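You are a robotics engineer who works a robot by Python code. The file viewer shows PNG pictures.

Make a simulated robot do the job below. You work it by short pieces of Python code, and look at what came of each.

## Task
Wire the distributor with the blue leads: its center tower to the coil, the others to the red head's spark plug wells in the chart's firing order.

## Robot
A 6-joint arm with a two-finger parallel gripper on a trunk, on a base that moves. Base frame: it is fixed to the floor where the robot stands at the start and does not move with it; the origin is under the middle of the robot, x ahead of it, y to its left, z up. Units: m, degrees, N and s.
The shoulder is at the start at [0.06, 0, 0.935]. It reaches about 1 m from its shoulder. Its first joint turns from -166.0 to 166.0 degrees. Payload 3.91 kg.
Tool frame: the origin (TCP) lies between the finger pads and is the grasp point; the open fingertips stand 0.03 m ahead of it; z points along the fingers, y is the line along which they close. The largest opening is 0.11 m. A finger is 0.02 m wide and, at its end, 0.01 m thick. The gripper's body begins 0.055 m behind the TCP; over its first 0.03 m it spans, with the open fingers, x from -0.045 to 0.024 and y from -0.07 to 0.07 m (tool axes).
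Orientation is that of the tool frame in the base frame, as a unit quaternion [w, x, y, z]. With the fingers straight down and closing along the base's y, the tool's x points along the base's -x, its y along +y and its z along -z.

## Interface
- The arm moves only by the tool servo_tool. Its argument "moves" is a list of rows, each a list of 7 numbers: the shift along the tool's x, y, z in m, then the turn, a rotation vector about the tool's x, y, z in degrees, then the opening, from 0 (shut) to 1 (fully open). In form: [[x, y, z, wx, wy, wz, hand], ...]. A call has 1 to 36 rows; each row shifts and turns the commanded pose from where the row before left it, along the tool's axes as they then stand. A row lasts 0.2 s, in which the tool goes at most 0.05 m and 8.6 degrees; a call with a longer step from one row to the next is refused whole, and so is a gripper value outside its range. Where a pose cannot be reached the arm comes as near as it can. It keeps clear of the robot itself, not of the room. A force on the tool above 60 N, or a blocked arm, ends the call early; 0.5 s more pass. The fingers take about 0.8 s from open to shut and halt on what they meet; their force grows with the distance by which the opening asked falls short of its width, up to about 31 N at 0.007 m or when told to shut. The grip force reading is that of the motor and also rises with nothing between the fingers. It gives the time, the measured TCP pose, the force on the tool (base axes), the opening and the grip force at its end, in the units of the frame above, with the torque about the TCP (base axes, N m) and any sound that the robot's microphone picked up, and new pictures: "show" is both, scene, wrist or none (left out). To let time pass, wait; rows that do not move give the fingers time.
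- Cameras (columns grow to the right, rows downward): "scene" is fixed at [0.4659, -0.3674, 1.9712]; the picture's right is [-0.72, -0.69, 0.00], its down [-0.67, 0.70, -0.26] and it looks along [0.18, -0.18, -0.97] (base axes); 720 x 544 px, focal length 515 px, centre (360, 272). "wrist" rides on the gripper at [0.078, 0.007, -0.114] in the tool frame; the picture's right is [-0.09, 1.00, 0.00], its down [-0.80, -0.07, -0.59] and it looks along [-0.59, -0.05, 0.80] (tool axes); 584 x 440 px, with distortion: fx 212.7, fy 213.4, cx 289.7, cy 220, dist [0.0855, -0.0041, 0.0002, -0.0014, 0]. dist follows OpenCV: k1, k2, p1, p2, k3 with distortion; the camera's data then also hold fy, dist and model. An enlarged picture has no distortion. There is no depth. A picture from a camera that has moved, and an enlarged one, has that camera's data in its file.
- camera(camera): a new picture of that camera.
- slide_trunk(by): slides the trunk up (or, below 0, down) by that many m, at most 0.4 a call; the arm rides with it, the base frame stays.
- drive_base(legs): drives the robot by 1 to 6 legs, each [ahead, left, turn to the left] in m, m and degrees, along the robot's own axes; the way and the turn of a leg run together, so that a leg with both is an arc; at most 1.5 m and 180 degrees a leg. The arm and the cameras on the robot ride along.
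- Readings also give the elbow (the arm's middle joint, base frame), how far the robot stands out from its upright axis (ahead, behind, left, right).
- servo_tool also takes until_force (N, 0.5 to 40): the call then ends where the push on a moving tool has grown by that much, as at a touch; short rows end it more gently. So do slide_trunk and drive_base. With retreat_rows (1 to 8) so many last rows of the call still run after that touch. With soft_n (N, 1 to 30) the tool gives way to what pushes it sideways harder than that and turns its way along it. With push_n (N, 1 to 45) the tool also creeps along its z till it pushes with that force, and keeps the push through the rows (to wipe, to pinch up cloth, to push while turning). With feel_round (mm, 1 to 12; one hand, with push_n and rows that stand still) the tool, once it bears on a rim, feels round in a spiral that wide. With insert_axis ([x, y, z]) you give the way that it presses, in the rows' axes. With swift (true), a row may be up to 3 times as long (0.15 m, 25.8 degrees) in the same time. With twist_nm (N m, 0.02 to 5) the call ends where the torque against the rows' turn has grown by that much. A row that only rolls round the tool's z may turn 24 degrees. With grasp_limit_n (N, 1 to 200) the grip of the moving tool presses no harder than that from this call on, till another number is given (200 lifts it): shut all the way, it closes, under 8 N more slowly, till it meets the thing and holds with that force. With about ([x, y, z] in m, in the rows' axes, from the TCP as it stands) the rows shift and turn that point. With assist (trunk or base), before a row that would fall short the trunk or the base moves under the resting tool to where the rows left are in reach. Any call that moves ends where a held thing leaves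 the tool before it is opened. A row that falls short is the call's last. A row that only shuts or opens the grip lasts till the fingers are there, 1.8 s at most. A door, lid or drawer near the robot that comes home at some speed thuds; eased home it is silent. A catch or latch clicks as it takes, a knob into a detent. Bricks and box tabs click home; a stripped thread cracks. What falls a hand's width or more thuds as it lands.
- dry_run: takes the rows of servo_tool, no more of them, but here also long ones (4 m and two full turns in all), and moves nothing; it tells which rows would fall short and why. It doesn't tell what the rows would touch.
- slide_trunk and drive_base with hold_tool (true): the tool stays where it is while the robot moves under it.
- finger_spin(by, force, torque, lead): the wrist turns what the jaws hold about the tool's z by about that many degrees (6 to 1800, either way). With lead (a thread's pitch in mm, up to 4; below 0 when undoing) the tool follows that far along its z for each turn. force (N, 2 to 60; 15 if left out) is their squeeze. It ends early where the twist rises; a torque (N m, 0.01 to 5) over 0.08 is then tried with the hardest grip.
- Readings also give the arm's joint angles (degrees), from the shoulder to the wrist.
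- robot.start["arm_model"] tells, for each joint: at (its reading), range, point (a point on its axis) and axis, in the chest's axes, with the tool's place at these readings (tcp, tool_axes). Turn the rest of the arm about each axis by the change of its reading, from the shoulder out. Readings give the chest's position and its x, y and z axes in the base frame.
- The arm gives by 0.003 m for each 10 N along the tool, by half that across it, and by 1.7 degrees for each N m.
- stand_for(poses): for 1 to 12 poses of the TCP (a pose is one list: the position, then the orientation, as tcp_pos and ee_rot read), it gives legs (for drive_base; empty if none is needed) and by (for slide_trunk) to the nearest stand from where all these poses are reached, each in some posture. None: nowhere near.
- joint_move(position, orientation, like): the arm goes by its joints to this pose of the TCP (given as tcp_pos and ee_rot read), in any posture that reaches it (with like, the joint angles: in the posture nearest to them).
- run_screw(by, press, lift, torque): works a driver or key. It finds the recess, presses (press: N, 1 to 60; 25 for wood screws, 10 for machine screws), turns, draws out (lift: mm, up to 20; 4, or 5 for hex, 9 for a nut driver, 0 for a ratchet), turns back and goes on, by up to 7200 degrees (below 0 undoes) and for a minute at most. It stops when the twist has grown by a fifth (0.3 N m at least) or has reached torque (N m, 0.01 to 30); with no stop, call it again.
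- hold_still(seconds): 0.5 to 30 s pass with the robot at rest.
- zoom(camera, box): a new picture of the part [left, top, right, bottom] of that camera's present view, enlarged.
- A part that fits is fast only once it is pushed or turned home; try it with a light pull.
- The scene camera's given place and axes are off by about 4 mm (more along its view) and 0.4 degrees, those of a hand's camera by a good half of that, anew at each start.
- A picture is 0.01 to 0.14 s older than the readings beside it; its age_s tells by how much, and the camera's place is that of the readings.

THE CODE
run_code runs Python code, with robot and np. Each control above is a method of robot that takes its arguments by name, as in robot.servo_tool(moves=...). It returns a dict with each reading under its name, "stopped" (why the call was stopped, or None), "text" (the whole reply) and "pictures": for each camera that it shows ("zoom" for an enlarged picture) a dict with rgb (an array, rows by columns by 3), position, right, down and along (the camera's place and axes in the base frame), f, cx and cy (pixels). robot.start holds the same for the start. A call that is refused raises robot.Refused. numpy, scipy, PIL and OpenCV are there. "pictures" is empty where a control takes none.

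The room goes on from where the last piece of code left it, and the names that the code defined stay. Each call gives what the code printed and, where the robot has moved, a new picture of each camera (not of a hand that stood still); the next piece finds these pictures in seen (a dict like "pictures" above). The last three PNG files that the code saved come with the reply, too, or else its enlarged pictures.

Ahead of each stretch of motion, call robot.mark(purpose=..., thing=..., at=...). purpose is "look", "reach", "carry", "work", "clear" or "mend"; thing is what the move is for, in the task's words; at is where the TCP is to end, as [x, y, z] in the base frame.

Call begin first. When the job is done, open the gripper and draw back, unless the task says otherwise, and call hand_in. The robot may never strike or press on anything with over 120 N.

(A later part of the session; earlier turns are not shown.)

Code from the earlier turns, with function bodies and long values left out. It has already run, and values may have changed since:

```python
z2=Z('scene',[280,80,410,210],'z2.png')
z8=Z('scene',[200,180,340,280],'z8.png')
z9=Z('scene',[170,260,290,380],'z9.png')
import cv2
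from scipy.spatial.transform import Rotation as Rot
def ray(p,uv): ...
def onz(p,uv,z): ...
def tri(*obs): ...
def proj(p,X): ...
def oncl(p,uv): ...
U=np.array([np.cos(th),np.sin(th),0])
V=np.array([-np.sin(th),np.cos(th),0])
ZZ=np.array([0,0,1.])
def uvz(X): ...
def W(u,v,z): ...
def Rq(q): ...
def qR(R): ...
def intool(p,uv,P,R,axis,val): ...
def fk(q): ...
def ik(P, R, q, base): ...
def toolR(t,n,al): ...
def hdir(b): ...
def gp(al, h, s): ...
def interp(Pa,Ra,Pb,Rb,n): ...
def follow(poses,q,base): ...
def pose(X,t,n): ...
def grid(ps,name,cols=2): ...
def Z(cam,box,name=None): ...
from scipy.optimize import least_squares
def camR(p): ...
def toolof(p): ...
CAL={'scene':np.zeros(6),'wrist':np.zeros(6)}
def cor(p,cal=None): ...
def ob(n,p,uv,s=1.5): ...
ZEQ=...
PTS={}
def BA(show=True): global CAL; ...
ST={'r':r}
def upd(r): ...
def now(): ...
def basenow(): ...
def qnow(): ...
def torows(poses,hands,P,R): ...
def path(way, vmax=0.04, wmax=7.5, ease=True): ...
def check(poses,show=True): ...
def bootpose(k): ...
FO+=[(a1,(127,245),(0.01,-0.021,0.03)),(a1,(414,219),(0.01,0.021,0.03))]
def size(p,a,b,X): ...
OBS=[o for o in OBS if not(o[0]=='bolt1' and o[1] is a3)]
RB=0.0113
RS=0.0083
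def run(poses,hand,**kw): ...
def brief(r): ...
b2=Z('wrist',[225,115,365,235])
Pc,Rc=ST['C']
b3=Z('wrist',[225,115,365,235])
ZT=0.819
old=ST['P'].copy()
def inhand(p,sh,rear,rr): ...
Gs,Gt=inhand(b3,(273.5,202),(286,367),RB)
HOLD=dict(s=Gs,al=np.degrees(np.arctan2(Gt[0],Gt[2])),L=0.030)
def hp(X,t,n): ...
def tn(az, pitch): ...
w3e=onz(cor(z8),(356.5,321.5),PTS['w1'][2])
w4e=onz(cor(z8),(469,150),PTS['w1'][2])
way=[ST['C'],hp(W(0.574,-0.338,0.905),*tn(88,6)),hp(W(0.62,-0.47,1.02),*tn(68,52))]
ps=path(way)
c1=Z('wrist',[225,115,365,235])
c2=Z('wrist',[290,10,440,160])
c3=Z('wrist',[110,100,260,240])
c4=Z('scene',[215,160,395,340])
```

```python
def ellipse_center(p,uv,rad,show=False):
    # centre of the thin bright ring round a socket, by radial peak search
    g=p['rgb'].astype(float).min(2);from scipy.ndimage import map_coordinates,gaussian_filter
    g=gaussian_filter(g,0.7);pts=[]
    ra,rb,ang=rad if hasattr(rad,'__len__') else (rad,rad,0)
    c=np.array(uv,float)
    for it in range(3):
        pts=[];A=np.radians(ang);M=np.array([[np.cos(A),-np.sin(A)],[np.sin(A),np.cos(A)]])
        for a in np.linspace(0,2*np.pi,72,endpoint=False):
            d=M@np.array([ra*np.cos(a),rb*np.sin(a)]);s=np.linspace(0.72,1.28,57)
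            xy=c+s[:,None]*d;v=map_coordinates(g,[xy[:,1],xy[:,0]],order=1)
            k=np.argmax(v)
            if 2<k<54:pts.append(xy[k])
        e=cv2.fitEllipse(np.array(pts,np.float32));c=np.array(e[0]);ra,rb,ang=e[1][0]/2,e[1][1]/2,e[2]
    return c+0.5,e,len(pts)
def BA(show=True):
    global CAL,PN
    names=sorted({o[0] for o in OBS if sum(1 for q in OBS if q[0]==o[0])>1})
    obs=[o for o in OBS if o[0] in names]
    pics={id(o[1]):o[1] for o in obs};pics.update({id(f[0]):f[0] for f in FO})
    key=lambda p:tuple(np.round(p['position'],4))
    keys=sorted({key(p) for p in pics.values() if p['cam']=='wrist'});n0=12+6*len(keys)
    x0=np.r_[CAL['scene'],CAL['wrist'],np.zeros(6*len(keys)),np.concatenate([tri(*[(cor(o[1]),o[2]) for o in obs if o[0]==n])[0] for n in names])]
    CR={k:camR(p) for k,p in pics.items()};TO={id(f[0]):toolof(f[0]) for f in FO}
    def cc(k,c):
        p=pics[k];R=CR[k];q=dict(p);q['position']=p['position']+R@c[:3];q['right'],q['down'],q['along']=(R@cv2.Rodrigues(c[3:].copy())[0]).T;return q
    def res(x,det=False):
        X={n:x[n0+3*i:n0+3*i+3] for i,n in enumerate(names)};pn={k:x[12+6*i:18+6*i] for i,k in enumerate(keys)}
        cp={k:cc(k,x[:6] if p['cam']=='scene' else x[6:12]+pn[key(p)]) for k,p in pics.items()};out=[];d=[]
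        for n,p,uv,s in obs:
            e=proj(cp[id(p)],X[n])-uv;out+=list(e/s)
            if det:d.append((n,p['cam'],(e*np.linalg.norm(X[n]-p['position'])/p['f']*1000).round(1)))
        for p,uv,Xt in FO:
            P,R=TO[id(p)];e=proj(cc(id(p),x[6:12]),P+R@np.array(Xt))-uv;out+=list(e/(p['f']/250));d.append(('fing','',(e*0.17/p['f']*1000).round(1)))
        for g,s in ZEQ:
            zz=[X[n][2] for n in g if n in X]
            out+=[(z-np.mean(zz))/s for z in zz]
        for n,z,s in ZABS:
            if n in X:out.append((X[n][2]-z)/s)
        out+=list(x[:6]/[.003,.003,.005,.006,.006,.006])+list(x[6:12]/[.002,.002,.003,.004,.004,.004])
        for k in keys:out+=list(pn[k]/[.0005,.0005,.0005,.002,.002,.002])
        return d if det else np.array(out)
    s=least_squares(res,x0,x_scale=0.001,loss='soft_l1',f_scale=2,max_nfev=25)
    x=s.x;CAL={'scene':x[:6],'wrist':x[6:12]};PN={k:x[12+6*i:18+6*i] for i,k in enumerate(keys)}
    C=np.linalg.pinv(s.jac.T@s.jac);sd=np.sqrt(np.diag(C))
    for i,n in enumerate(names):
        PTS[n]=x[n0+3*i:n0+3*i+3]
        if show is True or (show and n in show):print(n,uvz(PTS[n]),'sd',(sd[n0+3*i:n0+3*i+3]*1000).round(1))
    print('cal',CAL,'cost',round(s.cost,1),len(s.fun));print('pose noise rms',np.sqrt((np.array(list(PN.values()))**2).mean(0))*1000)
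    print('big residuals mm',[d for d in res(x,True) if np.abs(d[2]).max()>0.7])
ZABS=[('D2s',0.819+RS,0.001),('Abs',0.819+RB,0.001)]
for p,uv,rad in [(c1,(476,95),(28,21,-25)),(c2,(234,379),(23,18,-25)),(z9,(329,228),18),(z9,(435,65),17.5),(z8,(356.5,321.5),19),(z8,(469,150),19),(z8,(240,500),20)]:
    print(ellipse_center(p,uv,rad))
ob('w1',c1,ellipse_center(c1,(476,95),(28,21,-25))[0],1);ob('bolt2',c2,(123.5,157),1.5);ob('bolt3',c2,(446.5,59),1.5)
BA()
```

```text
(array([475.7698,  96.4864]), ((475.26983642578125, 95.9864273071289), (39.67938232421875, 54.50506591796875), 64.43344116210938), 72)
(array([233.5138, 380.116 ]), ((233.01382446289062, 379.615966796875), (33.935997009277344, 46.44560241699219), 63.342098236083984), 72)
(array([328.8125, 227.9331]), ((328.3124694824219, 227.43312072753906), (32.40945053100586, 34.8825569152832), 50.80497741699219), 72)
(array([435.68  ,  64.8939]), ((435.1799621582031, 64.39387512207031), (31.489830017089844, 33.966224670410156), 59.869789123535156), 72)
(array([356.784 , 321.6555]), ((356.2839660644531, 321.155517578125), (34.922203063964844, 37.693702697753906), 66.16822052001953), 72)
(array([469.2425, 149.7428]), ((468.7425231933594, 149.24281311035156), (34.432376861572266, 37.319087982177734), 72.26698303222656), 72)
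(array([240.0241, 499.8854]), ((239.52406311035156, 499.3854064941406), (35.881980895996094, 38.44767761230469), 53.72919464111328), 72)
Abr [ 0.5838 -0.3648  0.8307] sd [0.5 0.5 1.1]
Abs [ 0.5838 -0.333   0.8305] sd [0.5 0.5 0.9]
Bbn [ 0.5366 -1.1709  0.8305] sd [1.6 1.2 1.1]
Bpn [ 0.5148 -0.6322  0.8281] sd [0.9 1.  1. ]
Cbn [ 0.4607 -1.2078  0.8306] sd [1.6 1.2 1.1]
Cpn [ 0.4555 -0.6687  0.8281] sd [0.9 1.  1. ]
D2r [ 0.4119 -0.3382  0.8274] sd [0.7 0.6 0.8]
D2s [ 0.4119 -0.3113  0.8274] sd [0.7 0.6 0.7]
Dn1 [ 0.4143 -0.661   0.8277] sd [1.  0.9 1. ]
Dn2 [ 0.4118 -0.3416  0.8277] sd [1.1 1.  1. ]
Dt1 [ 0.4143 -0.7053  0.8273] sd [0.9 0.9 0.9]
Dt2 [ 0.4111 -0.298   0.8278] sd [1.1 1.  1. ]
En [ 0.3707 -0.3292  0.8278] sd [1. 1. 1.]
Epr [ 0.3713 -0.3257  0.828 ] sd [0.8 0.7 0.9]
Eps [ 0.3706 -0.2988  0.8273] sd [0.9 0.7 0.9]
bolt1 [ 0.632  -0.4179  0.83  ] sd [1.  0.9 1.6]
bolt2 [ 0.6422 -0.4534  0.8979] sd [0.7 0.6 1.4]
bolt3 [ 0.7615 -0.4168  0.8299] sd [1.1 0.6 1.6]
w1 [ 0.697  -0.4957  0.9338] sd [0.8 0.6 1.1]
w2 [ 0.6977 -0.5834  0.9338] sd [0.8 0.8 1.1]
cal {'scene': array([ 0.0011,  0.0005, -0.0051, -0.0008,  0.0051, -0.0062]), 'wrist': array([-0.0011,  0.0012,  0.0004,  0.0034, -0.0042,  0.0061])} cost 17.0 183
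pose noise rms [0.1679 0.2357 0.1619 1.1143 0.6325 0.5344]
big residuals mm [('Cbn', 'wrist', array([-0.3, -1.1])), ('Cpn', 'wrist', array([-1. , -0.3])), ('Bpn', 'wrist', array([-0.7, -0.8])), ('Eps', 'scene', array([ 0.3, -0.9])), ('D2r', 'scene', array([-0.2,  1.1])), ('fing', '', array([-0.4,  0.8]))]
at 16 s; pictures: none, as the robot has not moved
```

```python
ob('w3',z8,(356.8,321.7),0.8);ob('w4',z8,(469.2,149.7),0.8)
w3e=onz(cor(z8),(356.8,321.7),PTS['w1'][2]);print(uvz(w3e))
Gs,Gt=inhand(b3,(273.5,202),(286,367),RB);HOLD['s']=Gs*[1,0,1]
way=[ST['C'],hp(W(0.675,-0.615,1.015),*tn(52,80)),hp(w3e+0.042*ZZ,*tn(45,90))]
ps=path(way,vmax=0.035);o=check(ps)
r=run(ps,0)
d1=Z('wrist',[225,85,365,205]);d2=Z('scene',[230,195,320,285])
grid([d1],'a.png',1);grid([d2],'b.png',1)
```

```text
[ 0.6978 -0.6715  0.9338]
in hand: shoulder [0.0142 0.0002 0.0323] axis [0.8656 0.0062 0.5007] alpha 59.95 len 0.0322
rows 8 qend [-24.  40.  83. -73.  57. 113.] min [-37.  39.  47. -73.  57.  99.] max [-24.  45.  83. -24.  93. 113.] step [3. 1. 7. 9. 8. 5.] err 0.0
t 18.2 stopped None uvz [ 0.6835 -0.6565  1.0052] F [-0.4  0.1  0. ] M [ 0.02  0.03 -0.01] w 0.0202 gf 30.8 q [-23.8, 40.3, 0.0, 83.1, -73.6, 57.5, 112.8] chest z 0.9354
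   at [ 0.6843 -0.6569  1.0063] miss [ 1.2 -0.2  2. ] mm [ 0.3  -0.36 -0.06]
at 19 s; pictures: scene, wrist, a.png, b.png
```

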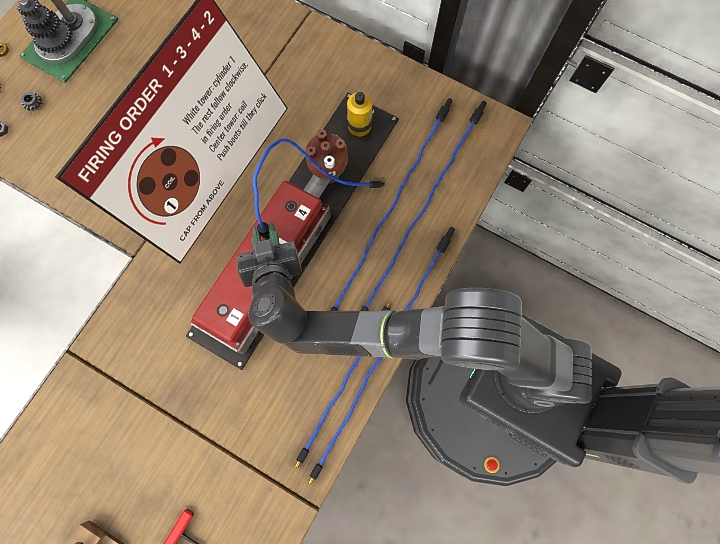

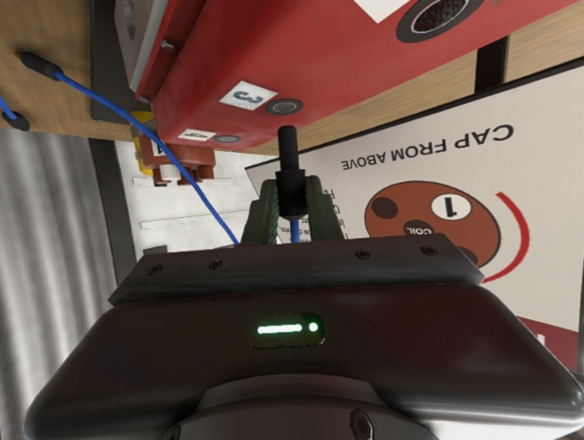

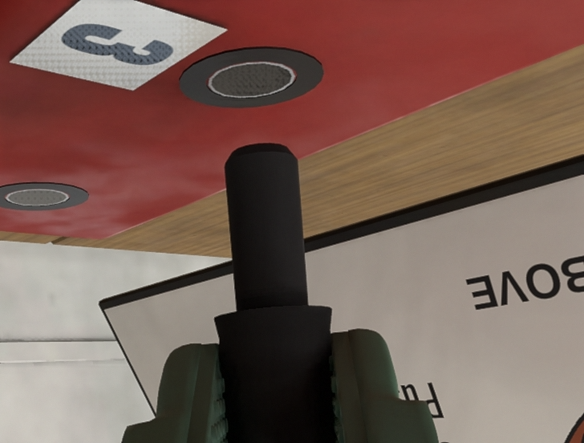

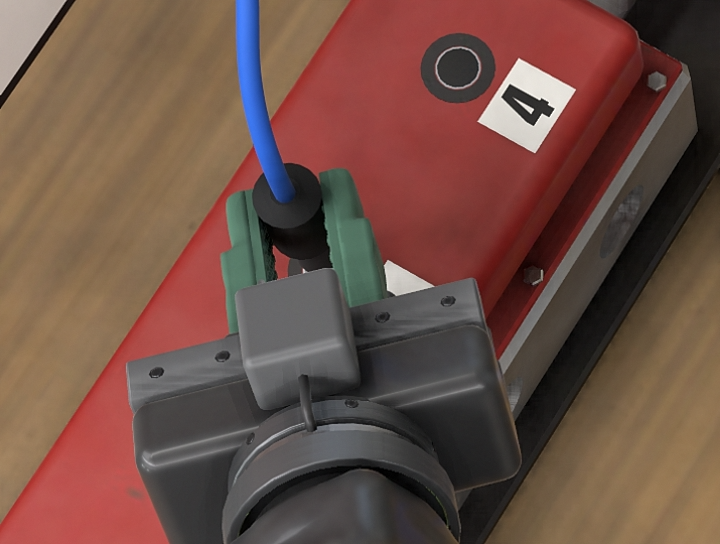

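```python
d3=Z('wrist',[385,0,495,83]);d4=Z('wrist',[130,110,250,200]);grid([d3,d4],'a.png')
e3=ellipse_center(d1,(251,78),(43,18,-8));e4=ellipse_center(d1,(36,197),(33,8,0));print(e3,e4)
ob('w3',d1,e3[0],1);ob('w4',d1,e4[0],1)
BA(['w1','w2','w3','w4'])
def held(p=None):
    P,R=ST['P'],ST['R'];a=np.radians(HOLD['al']);t=R@np.array([np.sin(a),0,np.cos(a)]);s=P+R@HOLD['s'];return s,t
s,t=held();print('axis',uvz(t),'tip',uvz(s+HOLD['L']*t))
c=cor(d1);print('wrist pred shoulder',proj(c,s),'tip',proj(c,s+0.03*t),'w3',proj(c,PTS['w3']),'axis at w3 level',proj(c,s+t*(s[2]-PTS['w3'][2])))
c=cor(d2);print('scene pred rear',proj(c,s-0.032*t),'neck',proj(c,s-0.037*t))
```

```text
(array([251.5426,  79.8858]), ((251.0426025390625, 79.3857650756836), (33.2415885925293, 83.4473876953125), 84.67549896240234), 72) (array([ 37.2766, 197.3265]), ((36.77658462524414, 196.82652282714844), (14.889059066772461, 59.973243713378906), 89.24742126464844), 72)
w1 [ 0.6967 -0.4953  0.9352] sd [0.7 0.5 0.7]
w2 [ 0.6975 -0.5831  0.9352] sd [0.8 0.6 0.7]
w3 [ 0.6977 -0.671   0.9353] sd [0.8 0.6 0.7]
w4 [ 0.6982 -0.7588  0.9353] sd [0.8 0.8 0.7]
cal {'scene': array([ 0.0008,  0.0006, -0.0054, -0.0007,  0.0051, -0.0066]), 'wrist': array([-0.0012,  0.0011, -0.0002,  0.0024, -0.0036,  0.0062])} cost 18.7 199
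pose noise rms [0.1551 0.1992 0.1931 0.7602 0.6439 0.5409]
big residuals mm [('Cbn', 'wrist', array([ 0.2, -1.2])), ('Cpn', 'wrist', array([-1.3, -0.3])), ('Bpn', 'wrist', array([-1. , -0.9])), ('Eps', 'scene', array([ 0.2, -0.9])), ('D2r', 'scene', array([-0.2,  1.1])), ('fing', '', array([0.8, 0.4])), ('fing', '', array([-0.6,  0.8]))]
axis [ 0.0019 -0.007  -1.    ] tip [ 0.6991 -0.6721  0.9479]
wrist pred shoulder [272.2933 312.3943] tip [258.9572 150.0663] w3 [251.1461  75.8228] axis at w3 level [253.1754  79.6901]
scene pred rear [286.4115 194.5159] neck [283.6861 189.4297]
at 19 s; pictures: a.png
```

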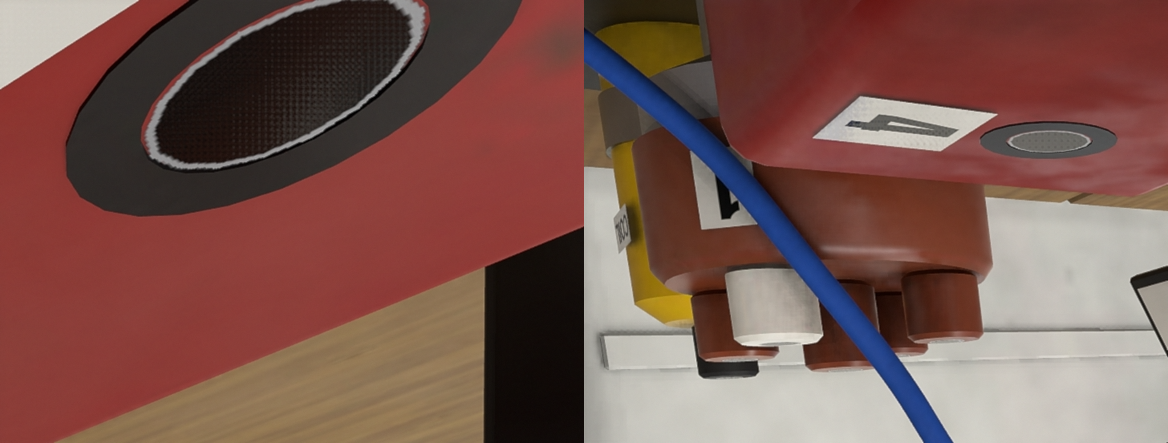

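```python
def align_down(X,depth,first=0.006,step=0.005):
    # rows that put the held plug's axis upright through X, then go down till the shoulder is 'depth' over X
    s,t=held();Pc,Rc=ST['C']
    w=np.cross(t,-ZZ);dR=Rot.from_rotvec(w).as_matrix()
    Rn=dR@Rc;sc=Pc+Rc@HOLD['s']
    dxy=np.array(X)-s;dxy[2]=0
    tot=s[2]-X[2]-depth;zs=[first]+list(np.linspace(first,tot,int(np.ceil((tot-first)/step))+1)[1:])
    return [(sc+dxy-z*ZZ-Rn@HOLD['s'],Rn) for z in zs]
def state(X):
    s,t=held();print('   shoulder rel socket mm',(uvz(s-X)*1000).round(1),'tip',(uvz(s+HOLD['L']*t-X)*1000).round(1),'axis',uvz(t))
X=PTS['w3']+W(0.0002,-0.0002,0)
robot.mark(purpose='work',thing='blue lead, push plug boot into well 3',at=hp(X,*tn(45,90))[0].round(3).tolist())
r=run(align_down(X,0.0),0,until_force=10);state(X)
d5=Z('wrist',[225,115,365,235]);grid([d5],'a.png',1)
```

```text
t 20.4 stopped stopped in row 6: the force on the tool changed by as much as was asked; the commanded pose now lies on the row's line, as far along as the tool got uvz [ 0.6836 -0.6572  0.9901] F [0.3 0.  0. ] M [ 0.06 -0.02  0.  ] w 0.0202 gf 30.9 q [-23.7, 41.1, 0.0, 84.4, -74.8, 56.6, 115.2] chest z 0.9353
    ["stopped in row 6: the force on the tool changed by as much as was asked; the commanded pose now lies on the row's line, as far along as the tool got"]
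   at [ 0.6825 -0.6565  0.9898] miss [ 0.6 -0.2 28. ] mm [ 0.12 -0.52 -0.12]
   shoulder rel socket mm [-0.5  0.  26. ] tip [-0.4 -0.  -4. ] axis [ 0.0024 -0.0014 -1.    ]
at 20 s; pictures: scene, wrist, a.png
```

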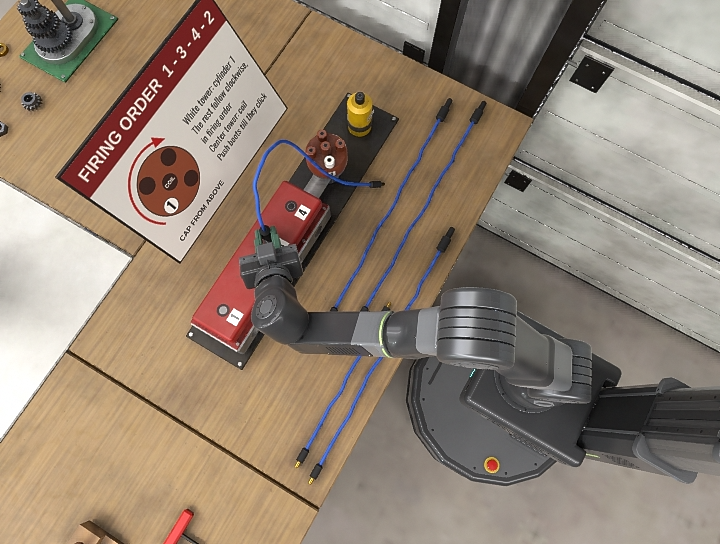

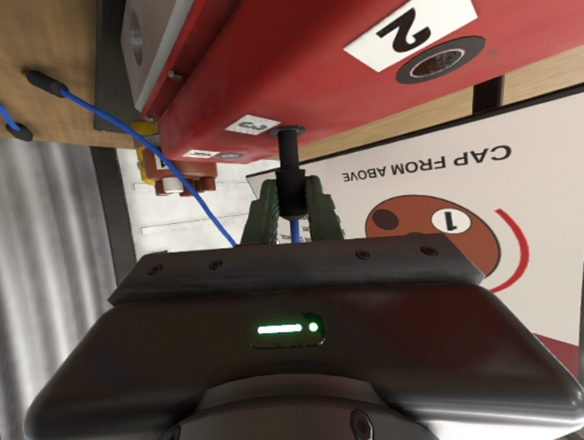

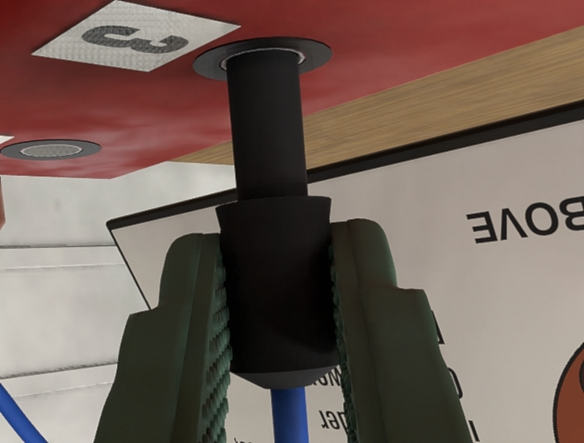

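```python
def press(F=25,feel=3,n=3):
    a=np.radians(HOLD['al'])
    r=robot.servo_tool(moves=[[0,0,0,0,0,0,0]]*n,push_n=F,feel_round=feel,insert_axis=[float(np.sin(a)),0,float(np.cos(a))])
    upd(r);brief(r);now();ST['C']=(ST['P'],ST['R']);return r
r=press(25,3);state(X)
d6=Z('wrist',[225,115,365,235]);grid([d6],'a.png',1)
```

```text
t 25.1 stopped stopped in row 3: it sank and bears again, or is held from two sides; the commanded pose is now the measured one uvz [ 0.6801 -0.6546  0.9715] F [-3.   0.8  2.4] M [ 0.14  0.31 -0.03] w 0.0202 gf 30.9 q [-23.7, 43.0, 0.0, 86.8, -80.9, 56.9, 121.7] chest z 0.935
    ['mean force: [1.38, 0.41, 7.62]', 'the tool went since the first touch: [-0.002, 0.0016, -0.0104]', 'stopped in row 3: it sank and bears again, or is held from two sides; the commanded pose is now the measured one']
   shoulder rel socket mm [-1.9  0.4  7.9] tip [ -0.8  -0.8 -22.1] axis [ 0.0368 -0.0421 -0.9984]
at 25 s; pictures: scene, wrist, a.png
```

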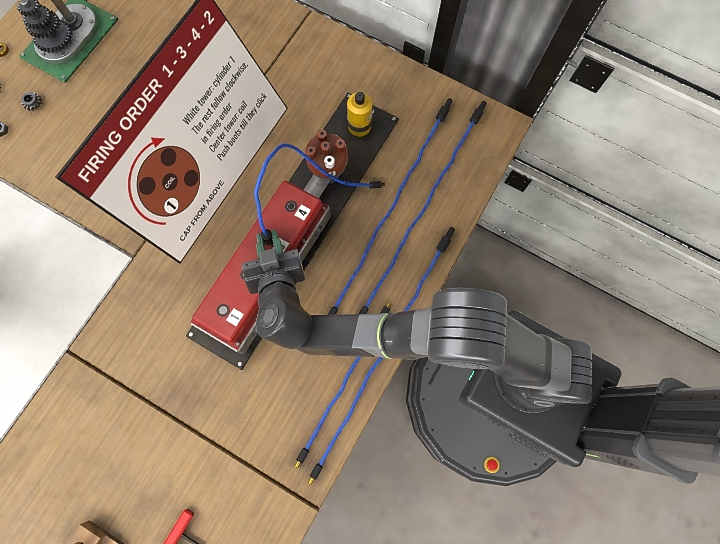

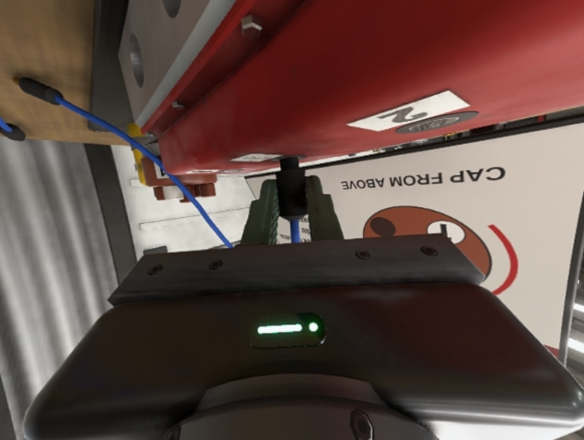

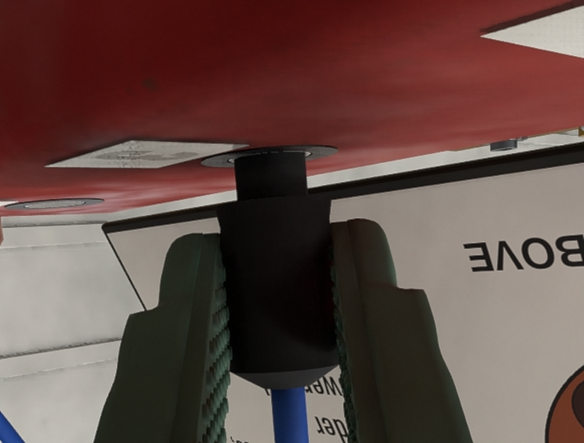

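```python
X=PTS['w3']+W(-0.0006,-0.0001,0)
r=run(align_down(X,-0.005,first=0.001,step=0.002),0,until_force=30);state(X)
d7=Z('wrist',[225,115,365,235]);grid([d7],'a.png',1)
```

```text
t 26.9 stopped None uvz [ 0.6826 -0.6574  0.9646] F [-2.2 -0.6 10.9] M [-0.17 -0.05 -0.06] w 0.0202 gf 31.1 q [-23.3, 43.3, 0.0, 86.3, -78.7, 55.4, 120.6] chest z 0.9349
    ['heard: snap']
   at [ 0.6824 -0.6562  0.9626] miss [0.1 0.3 3.9] mm [-0.11 -1.04  0.45]
   shoulder rel socket mm [ 0.6  0.1 -0.8] tip [  1.2  -0.1 -30.8] axis [ 0.0185 -0.0073 -0.9998]
at 27 s; pictures: scene, wrist, a.png
```

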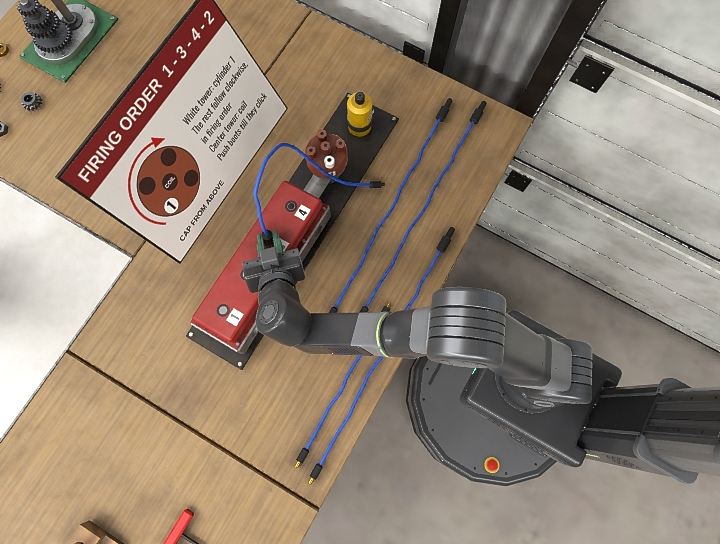

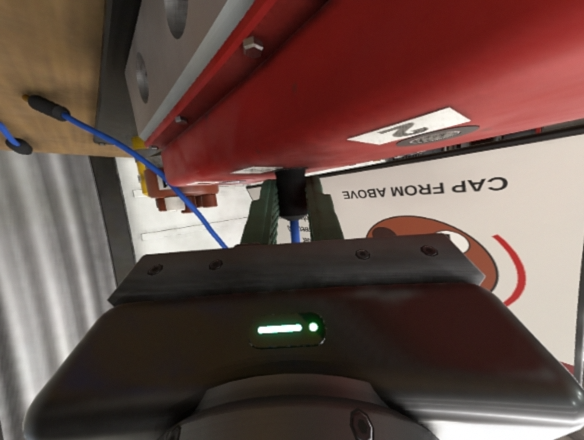

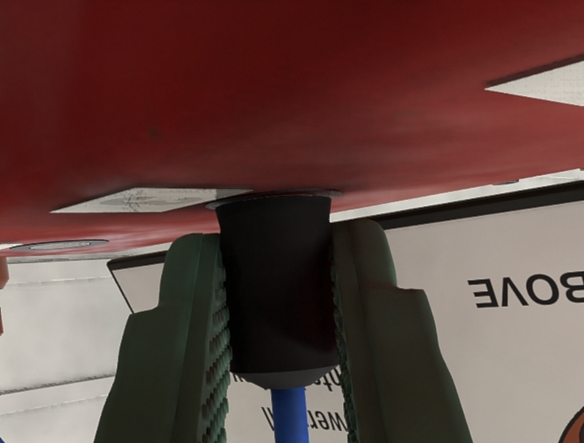

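```python
def tug(extra=0.0018):
    Pc,Rc=ST['C'];Pn=Pc.copy();Pn[2]=ST['P'][2];ST['seat']=(Pn,Rc)
    r=run([(Pn,Rc)]+[(Pn+extra*ZZ,Rc)]*4,0);return r
r=tug();state(X)
d8=Z('wrist',[225,115,365,235]);grid([d8],'a.png',1)
```

```text
t 28.0 stopped None uvz [ 0.6833 -0.6578  0.963 ] F [-5.3  0.6  0.2] M [-0.03  0.23 -0.11] w 0.0202 gf 30.6 q [-23.3, 43.1, 0.0, 85.9, -77.5, 55.1, 119.1] chest z 0.9348
    ['mean force: [-4.8, -1.13, 1.11]']
   at [ 0.683  -0.6563  0.9634] miss [ 0.8  0.2 -1.1] mm [ 0.06 -0.16  0.02]
   shoulder rel socket mm [ 0.8  0.1 -0.4] tip [  0.9   0.1 -30.4] axis [ 0.0018 -0.002  -1.    ]
at 28 s; pictures: scene, wrist, a.png
```

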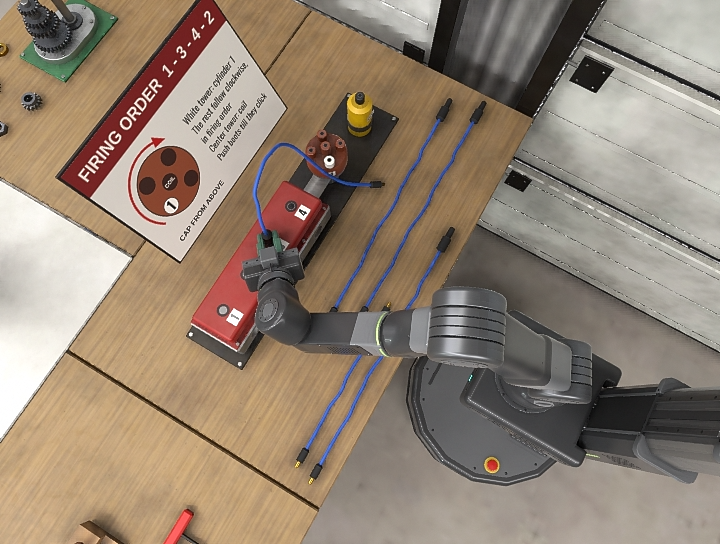

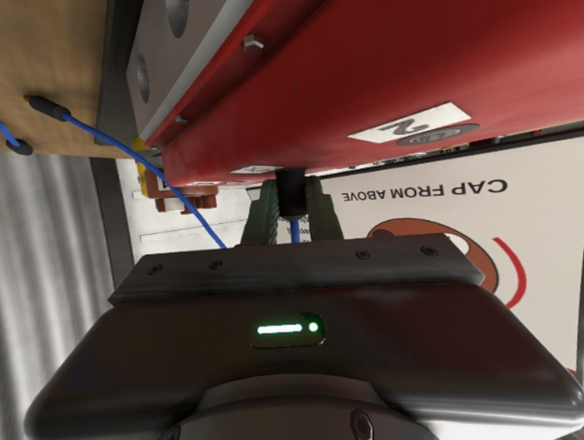

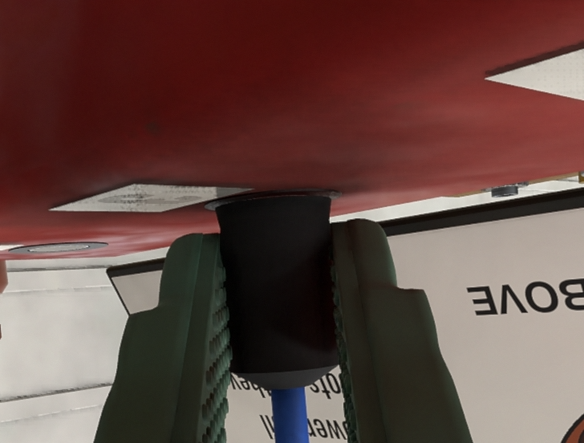

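```python
Pc,Rc=ST['C']
r=run([(Pc+k*0.0007*ZZ-0.0002*k*U,Rc) for k in range(1,5)]+[(Pc+0.0028*ZZ-0.0008*U,Rc)]*3,0,until_force=5);state(X)
d8=Z('wrist',[225,115,365,235]);grid([d8],'a.png',1)
```

```text
t 29.5 stopped stopped in row 5: the force on the tool changed by as much as was asked; the commanded pose now lies on the row's line, as far along as the tool got uvz [ 0.6834 -0.6579  0.9631] F [-0.4 -0.6 -0.9] M [ 0.02  0.06 -0.05] w 0.0202 gf 30.8 q [-23.3, 43.0, 0.0, 86.1, -77.3, 54.9, 119.0] chest z 0.9349
    ["stopped in row 5: the force on the tool changed by as much as was asked; the commanded pose now lies on the row's line, as far along as the tool got"]
   at [ 0.6831 -0.658   0.963 ] miss [ 1.7 -1.5 -4.2] mm [-0.05 -0.04 -0.07]
   shoulder rel socket mm [ 0.9 -1.5 -0.8] tip [  0.9  -1.5 -30.8] axis [ 0.0001 -0.001  -1.    ]
at 30 s; pictures: scene, wrist, a.png
```

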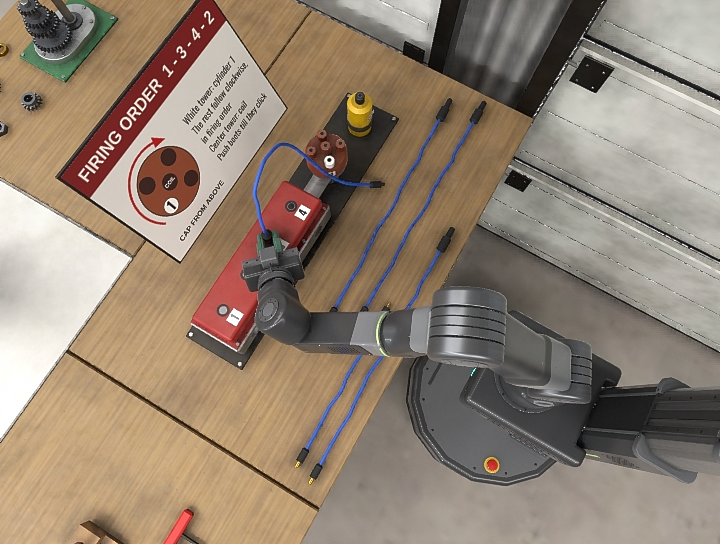

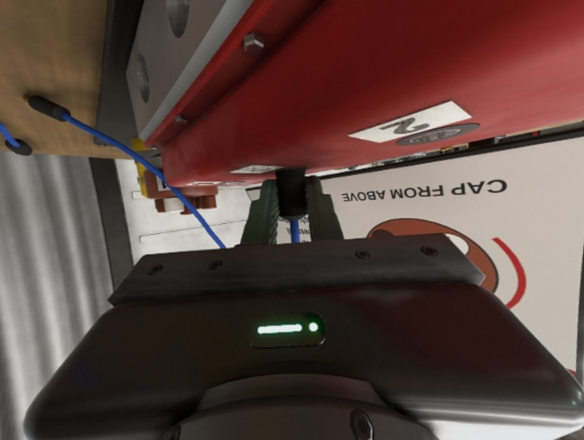

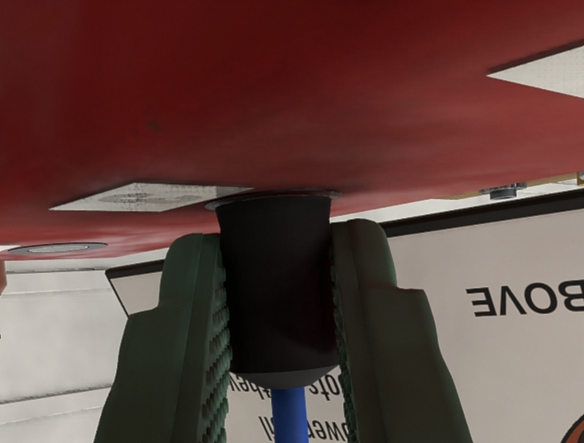

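```python
e1=Z('wrist',[5,70,105,145]);e2=Z('scene',[300,130,400,205]);e3_=Z('wrist',[110,140,230,230])
grid([e1,e3_],'a.png');grid([e2],'b.png',1)
```

```text
at 30 s; pictures: a.png, b.png
```

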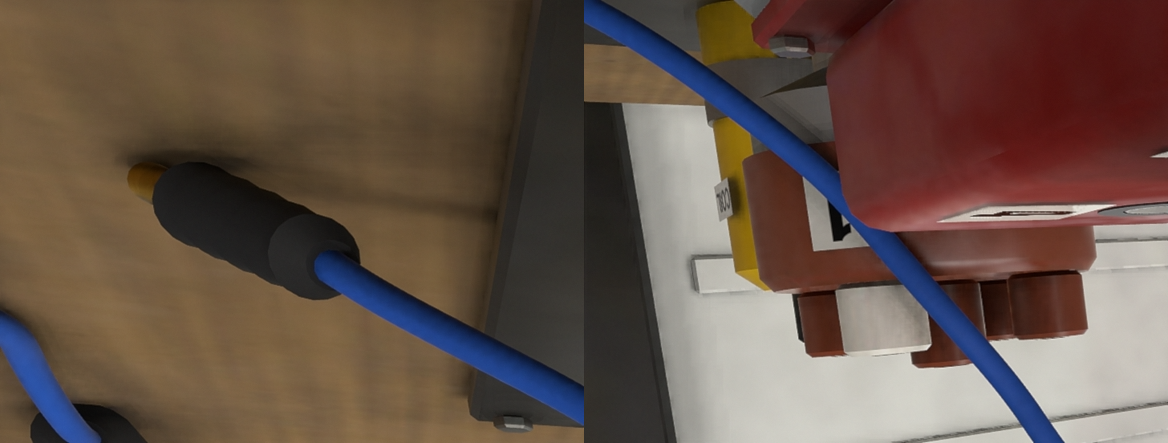

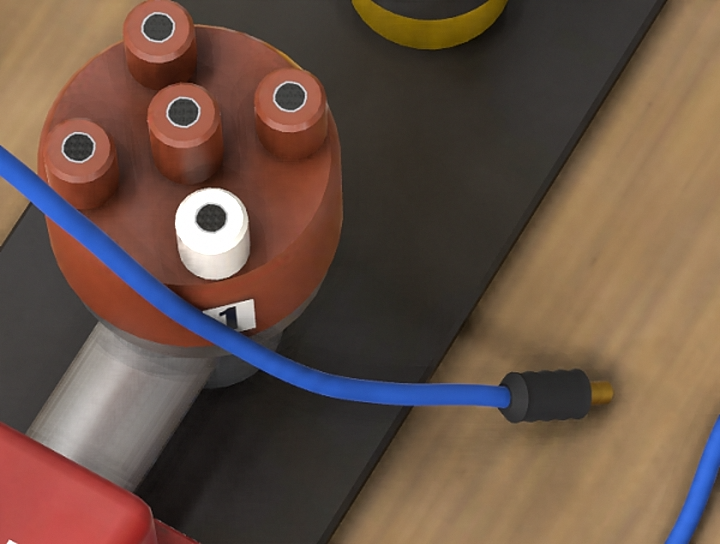

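```python
for k,uv in dict(t3=(78,147),t4=(158,26),t2=(289,96),tc=(183,112)).items():
    e=ellipse_center(e2,uv,(15,16,60));print(k,e);ob(k,e2,e[0],0.8)
ob('t1',e2,(211.5,218),0.8)
ob('t1',d4,(191,339),2);ob('t3',d4,(361,338),2);ob('t2',d4,(149,356),2.5);ob('tc',d4,(259,367),3)
ob('t1',e3_,(302,350),2);ob('t3',e3_,(466,334),2);ob('tc',e3_,(370,362),3)
ob('coil',d4,(143,375),2);ob('coil',z2,ellipse_center(z2,(422,64),(8.5,9,60))[0],0.7)
ZEQ[3]=(['t1','t2','t3','t4'],0.0002)
BA(['w3','t1','t2','t3','t4','tc','coil'])
tip,_=tri((cor(e1),(137,179)),(cor(e2),(608,392)));print(uvz(tip),_)
sh,_=tri((cor(e1),(190,201)),(cor(e2),(584,394)));print(uvz(sh),_)
rear,_=tri((cor(e1),(314,257)),(cor(e2),(516,397)));print(uvz(rear),_)
t=(tip-rear)/np.linalg.norm(tip-rear);print(uvz(t),np.linalg.norm(tip-rear),'pitch',np.degrees(np.arcsin(-t[2])),'beta',np.degrees(np.arctan2(t@V,-t@U)))
print('cable',uvz(tri((cor(e1),(500,365)),(cor(e2),(440,395)))[0]))
```

```text
t3 (array([ 78.6055, 147.3983]), ((78.10552215576172, 146.89830017089844), (29.000118255615234, 32.091278076171875), 80.94631958007812), 72)
t4 (array([158.1956,  27.4353]), ((157.695556640625, 26.935256958007812), (28.45844841003418, 31.571748733520508), 82.1413345336914), 72)
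t2 (array([290.1555,  96.7677]), ((289.655517578125, 96.26766204833984), (28.97511863708496, 31.476539611816406), 83.3388671875), 72)
tc (array([183.4472, 112.1516]), ((182.9471893310547, 111.65160369873047), (29.073942184448242, 32.044368743896484), 82.12110900878906), 72)
coil [ 0.6997 -1.0568  0.9571] sd [1.  1.4 1.5]
t1 [ 0.6754 -0.8839  0.961 ] sd [0.7 0.9 0.9]
t2 [ 0.6756 -0.9305  0.9611] sd [0.8 1.  0.9]
t3 [ 0.7222 -0.8836  0.9611] sd [0.8 0.9 0.9]
tc [ 0.699  -0.907   0.9671] sd [0.8 1.  1.1]
w3 [ 0.6975 -0.6711  0.9353] sd [0.8 0.6 0.7]
cal {'scene': array([ 0.001 ,  0.0008, -0.0053, -0.0007,  0.005 , -0.0061]), 'wrist': array([-0.0012,  0.0011, -0.0002,  0.0026, -0.0033,  0.0065])} cost 21.6 240
pose noise rms [0.1395 0.2074 0.1819 0.8564 0.6243 0.5491]
big residuals mm [('Cbn', 'wrist', array([-0.2, -1.1])), ('Cpn', 'wrist', array([-1.3, -0.4])), ('Bpn', 'wrist', array([-1. , -0.9])), ('Eps', 'scene', array([ 0.3, -1. ])), ('D2r', 'scene', array([-0.2,  1.1])), ('t2', 'wrist', array([ 1.1, -0.1])), ('tc', 'wrist', array([-1.3,  0.1])), ('fing', '', array([0.8, 0.4])), ('fing', '', array([-0.6,  0.8]))]
[ 0.5695 -0.953   0.8234] [0. 0.]
[ 0.5759 -0.9463  0.8282] [0.0007 0.0007]
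[ 0.5924 -0.9284  0.8416] [0.0007 0.0007]
[-0.5996 -0.6429 -0.4767] 0.038221868902169984 pitch 28.467974467216674 beta -46.99639464855971
cable [ 0.6133 -0.9075  0.8641]
at 30 s; pictures: none, as the robot has not moved
```

```python
def upn(t):
    n=ZZ-(ZZ@t)*t;return n/np.linalg.norm(n)
al=55
shA=tip-0.0125*t
Rg=toolR(t,upn(t),al);Pg=shA-Rg@gp(al,0.0085,0.029)
Ppre=Pg+0.05*ZZ
Pc,Rc=ST['C']
robot.mark(purpose='clear',thing='plug boot in well 3',at=(Pc-0.05*Rc[:,2]).round(3).tolist())
r=run([(Pc,Rc)],0.33)
Rm=toolR(*tn(0,55),57)
way=[(Pc,Rc),(Pc-0.05*Rc[:,2],Rc),(W(0.555,-0.73,1.02),Rm),(W(0.555,-0.90,0.97),toolR(*tn(-40,32),55)),(Ppre,Rg)]
ps=path(way,vmax=0.04);o=check(ps);print(uvz(Pg))
robot.mark(purpose='reach',thing='blue lead for cylinder 3, pin boot',at=Pg.round(3).tolist())
r=run(ps,0.33)
f1=Z('wrist',[225,115,365,235]);f2=Z('scene',[300,130,400,205]);grid([f1],'a.png',1);grid([f2],'b.png',1)
```

```text
t 30.3 stopped None uvz [ 0.6836 -0.6577  0.9633] F [-0.7  0.2 -0.2] M [-0.02  0.01  0.03] w 0.036 gf 0.0 q [-23.3, 43.0, 0.0, 86.0, -77.3, 55.0, 118.8] chest z 0.9349
    ['mean force: [-0.34, -0.11, -0.5]']
   at [ 0.6833 -0.6578  0.9632] miss [0.2 0.2 0.2] mm [ 0.02  0.01 -0.06]
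rows 20 qend [ 12.  43.  67.  -6.  73. -57.] min [-28.  18.  67. -76.  39. -57.] max [ 12.  43. 100.   4.  76. 119.] step [ 3.  6.  6. 13.  6. 18.] err 0.0001
[ 0.5872 -0.9339  0.8624]
t 35.5 stopped None uvz [ 0.5893 -0.9305  0.9112] F [ 1.6  0.1 -0.3] M [0.01 0.04 0.02] w 0.036 gf 0.1 q [11.4, 43.2, 0.0, 67.3, -5.6, 72.7, -56.8] chest z 0.9351
   at [ 0.5896 -0.9298  0.911 ] miss [ 2.4  4.1 -1.3] mm [ 0.07 -0.51  0.01]
at 35 s; pictures: scene, wrist, a.png, b.png
```

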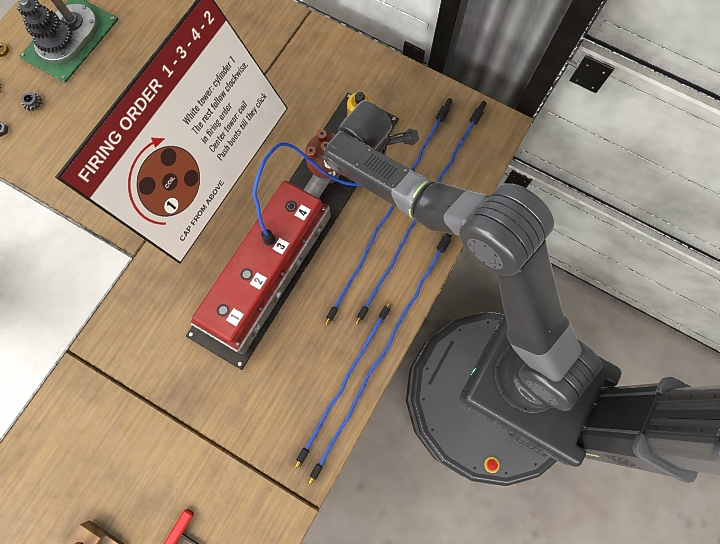

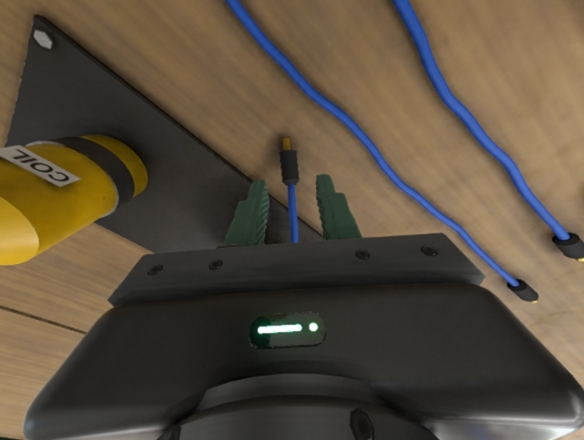

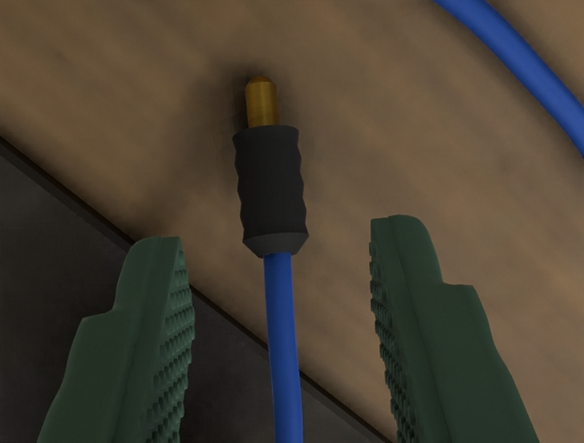

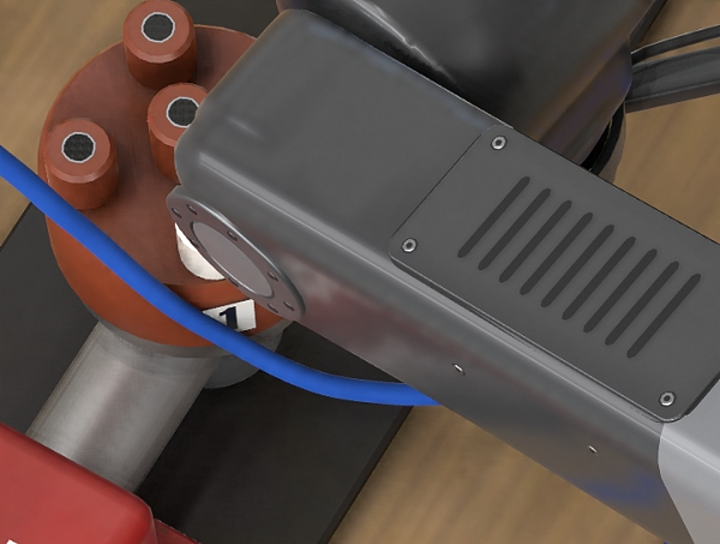

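```python
tip,e_=tri((cor(e1),(137,179)),(cor(e2),(608,392)),(cor(f1),(260,77)));print(uvz(tip),e_)
sh,e_=tri((cor(e1),(190,201)),(cor(e2),(584,394)),(cor(f1),(266,133)));print(uvz(sh),e_)
rear,e_=tri((cor(e1),(314,257)),(cor(e2),(516,397)),(cor(f1),(275.5,239)));print(uvz(rear),e_)
t=(tip-rear)/np.linalg.norm(tip-rear);print(uvz(t),np.linalg.norm(tip-rear),np.linalg.norm(sh-rear),'pitch',np.degrees(np.arcsin(-t[2])),'beta',np.degrees(np.arctan2(t@V,-t@U)))
def resync(k=1.0):
    # take the measured pose as the commanded one (fully or in part)
    Pc,Rc=ST['C'];w=Rot.from_matrix(ST['R']@Rc.T).as_rotvec()
    ST['C']=(Pc+k*(ST['P']-Pc),Rot.from_rotvec(k*w).as_matrix()@Rc)
resync(0.8)
Rg=toolR(t,upn(t),al);Pg=sh-Rg@gp(al,0.0085,0.029)
print('fingertip z',[(Pg+Rg@np.array([x,0,0.03]))[2] for x in(-0.01,0.01)])
ps=path([ST['C'],(Pg,Rg)],vmax=0.018)
r=run(ps,0.3)
f3=Z('wrist',[225,115,365,235]);grid([f3],'a.png',1);print(proj(cor(f3),sh),proj(cor(f3),rear),proj(cor(f3),tip))
```

```text
[ 0.5696 -0.954   0.8228] [0.0003 0.0007 0.0006]
[ 0.5765 -0.9456  0.8288] [0.0002 0.0015 0.0014]
[ 0.5927 -0.9283  0.8418] [0.0004 0.0011 0.0006]
[-0.5853 -0.6514 -0.4828] 0.039448774362760994 0.027048482032263576 pitch 28.867357247019246 beta -48.057892914817465
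fingertip z [np.float64(0.8310338403289608), np.float64(0.8331704513643564)]
t 36.8 stopped None uvz [ 0.5866 -0.9366  0.8607] F [ 0.5 -0.2 -0.1] M [ 0.06 -0.01  0.  ] w 0.0331 gf 0.0 q [11.9, 46.4, 0.0, 70.4, -5.8, 66.4, -57.7] chest z 0.9351
   at [ 0.5864 -0.935   0.8616] miss [ 0.  -0.4 -0.4] mm [-0.07  0.13  0.2 ]
[275.1732 214.4826] [284.2175 350.3436] [267.8324 152.34  ]
at 37 s; pictures: scene, wrist, a.png
```

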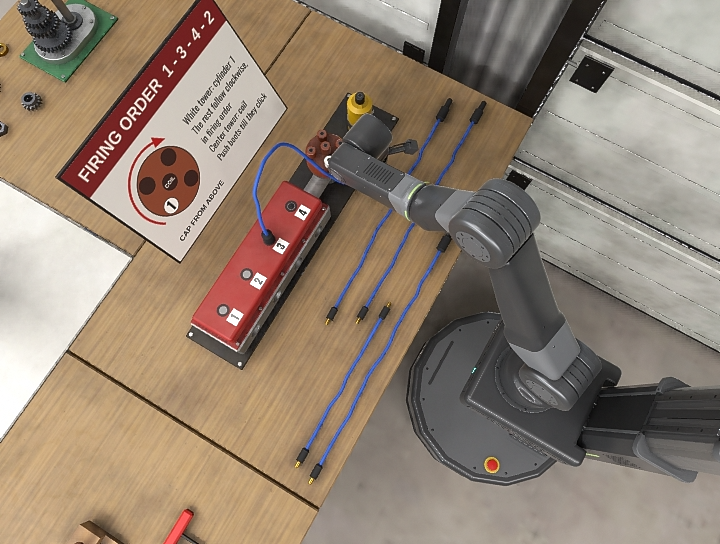

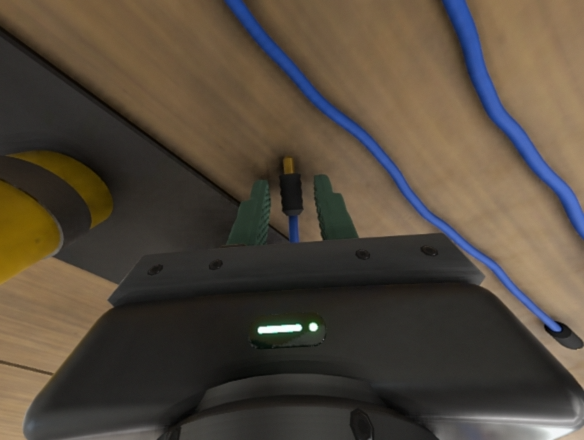

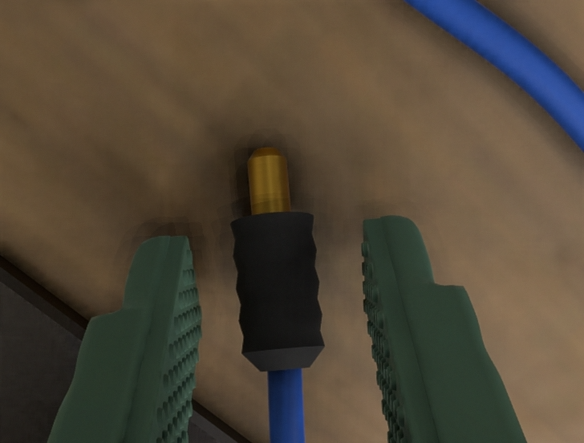

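```python
Pc,Rc=ST['C'];Pn=Pc-0.0012*t
r=run([(Pn,Rc)]*5,[0.25,0,0,0,0])
f4=Z('wrist',[240,135,340,235]);grid([f4],'a.png',1)
```

```text
t 38.3 stopped None uvz [ 0.5869 -0.9365  0.8635] F [ 0.1 -0.1  0.3] M [ 0.01  0.01 -0.02] w 0.0153 gf 30.7 q [11.9, 46.4, 0.0, 70.2, -5.8, 66.7, -58.2] chest z 0.9351
    ['mean force: [-0.32, -0.17, 0.33]']
   at [ 0.5874 -0.935   0.8631] miss [ 0.2 -1.2  0.6] mm [-0.07 -0.02 -0.37]
at 38 s; pictures: scene, wrist, a.png
```

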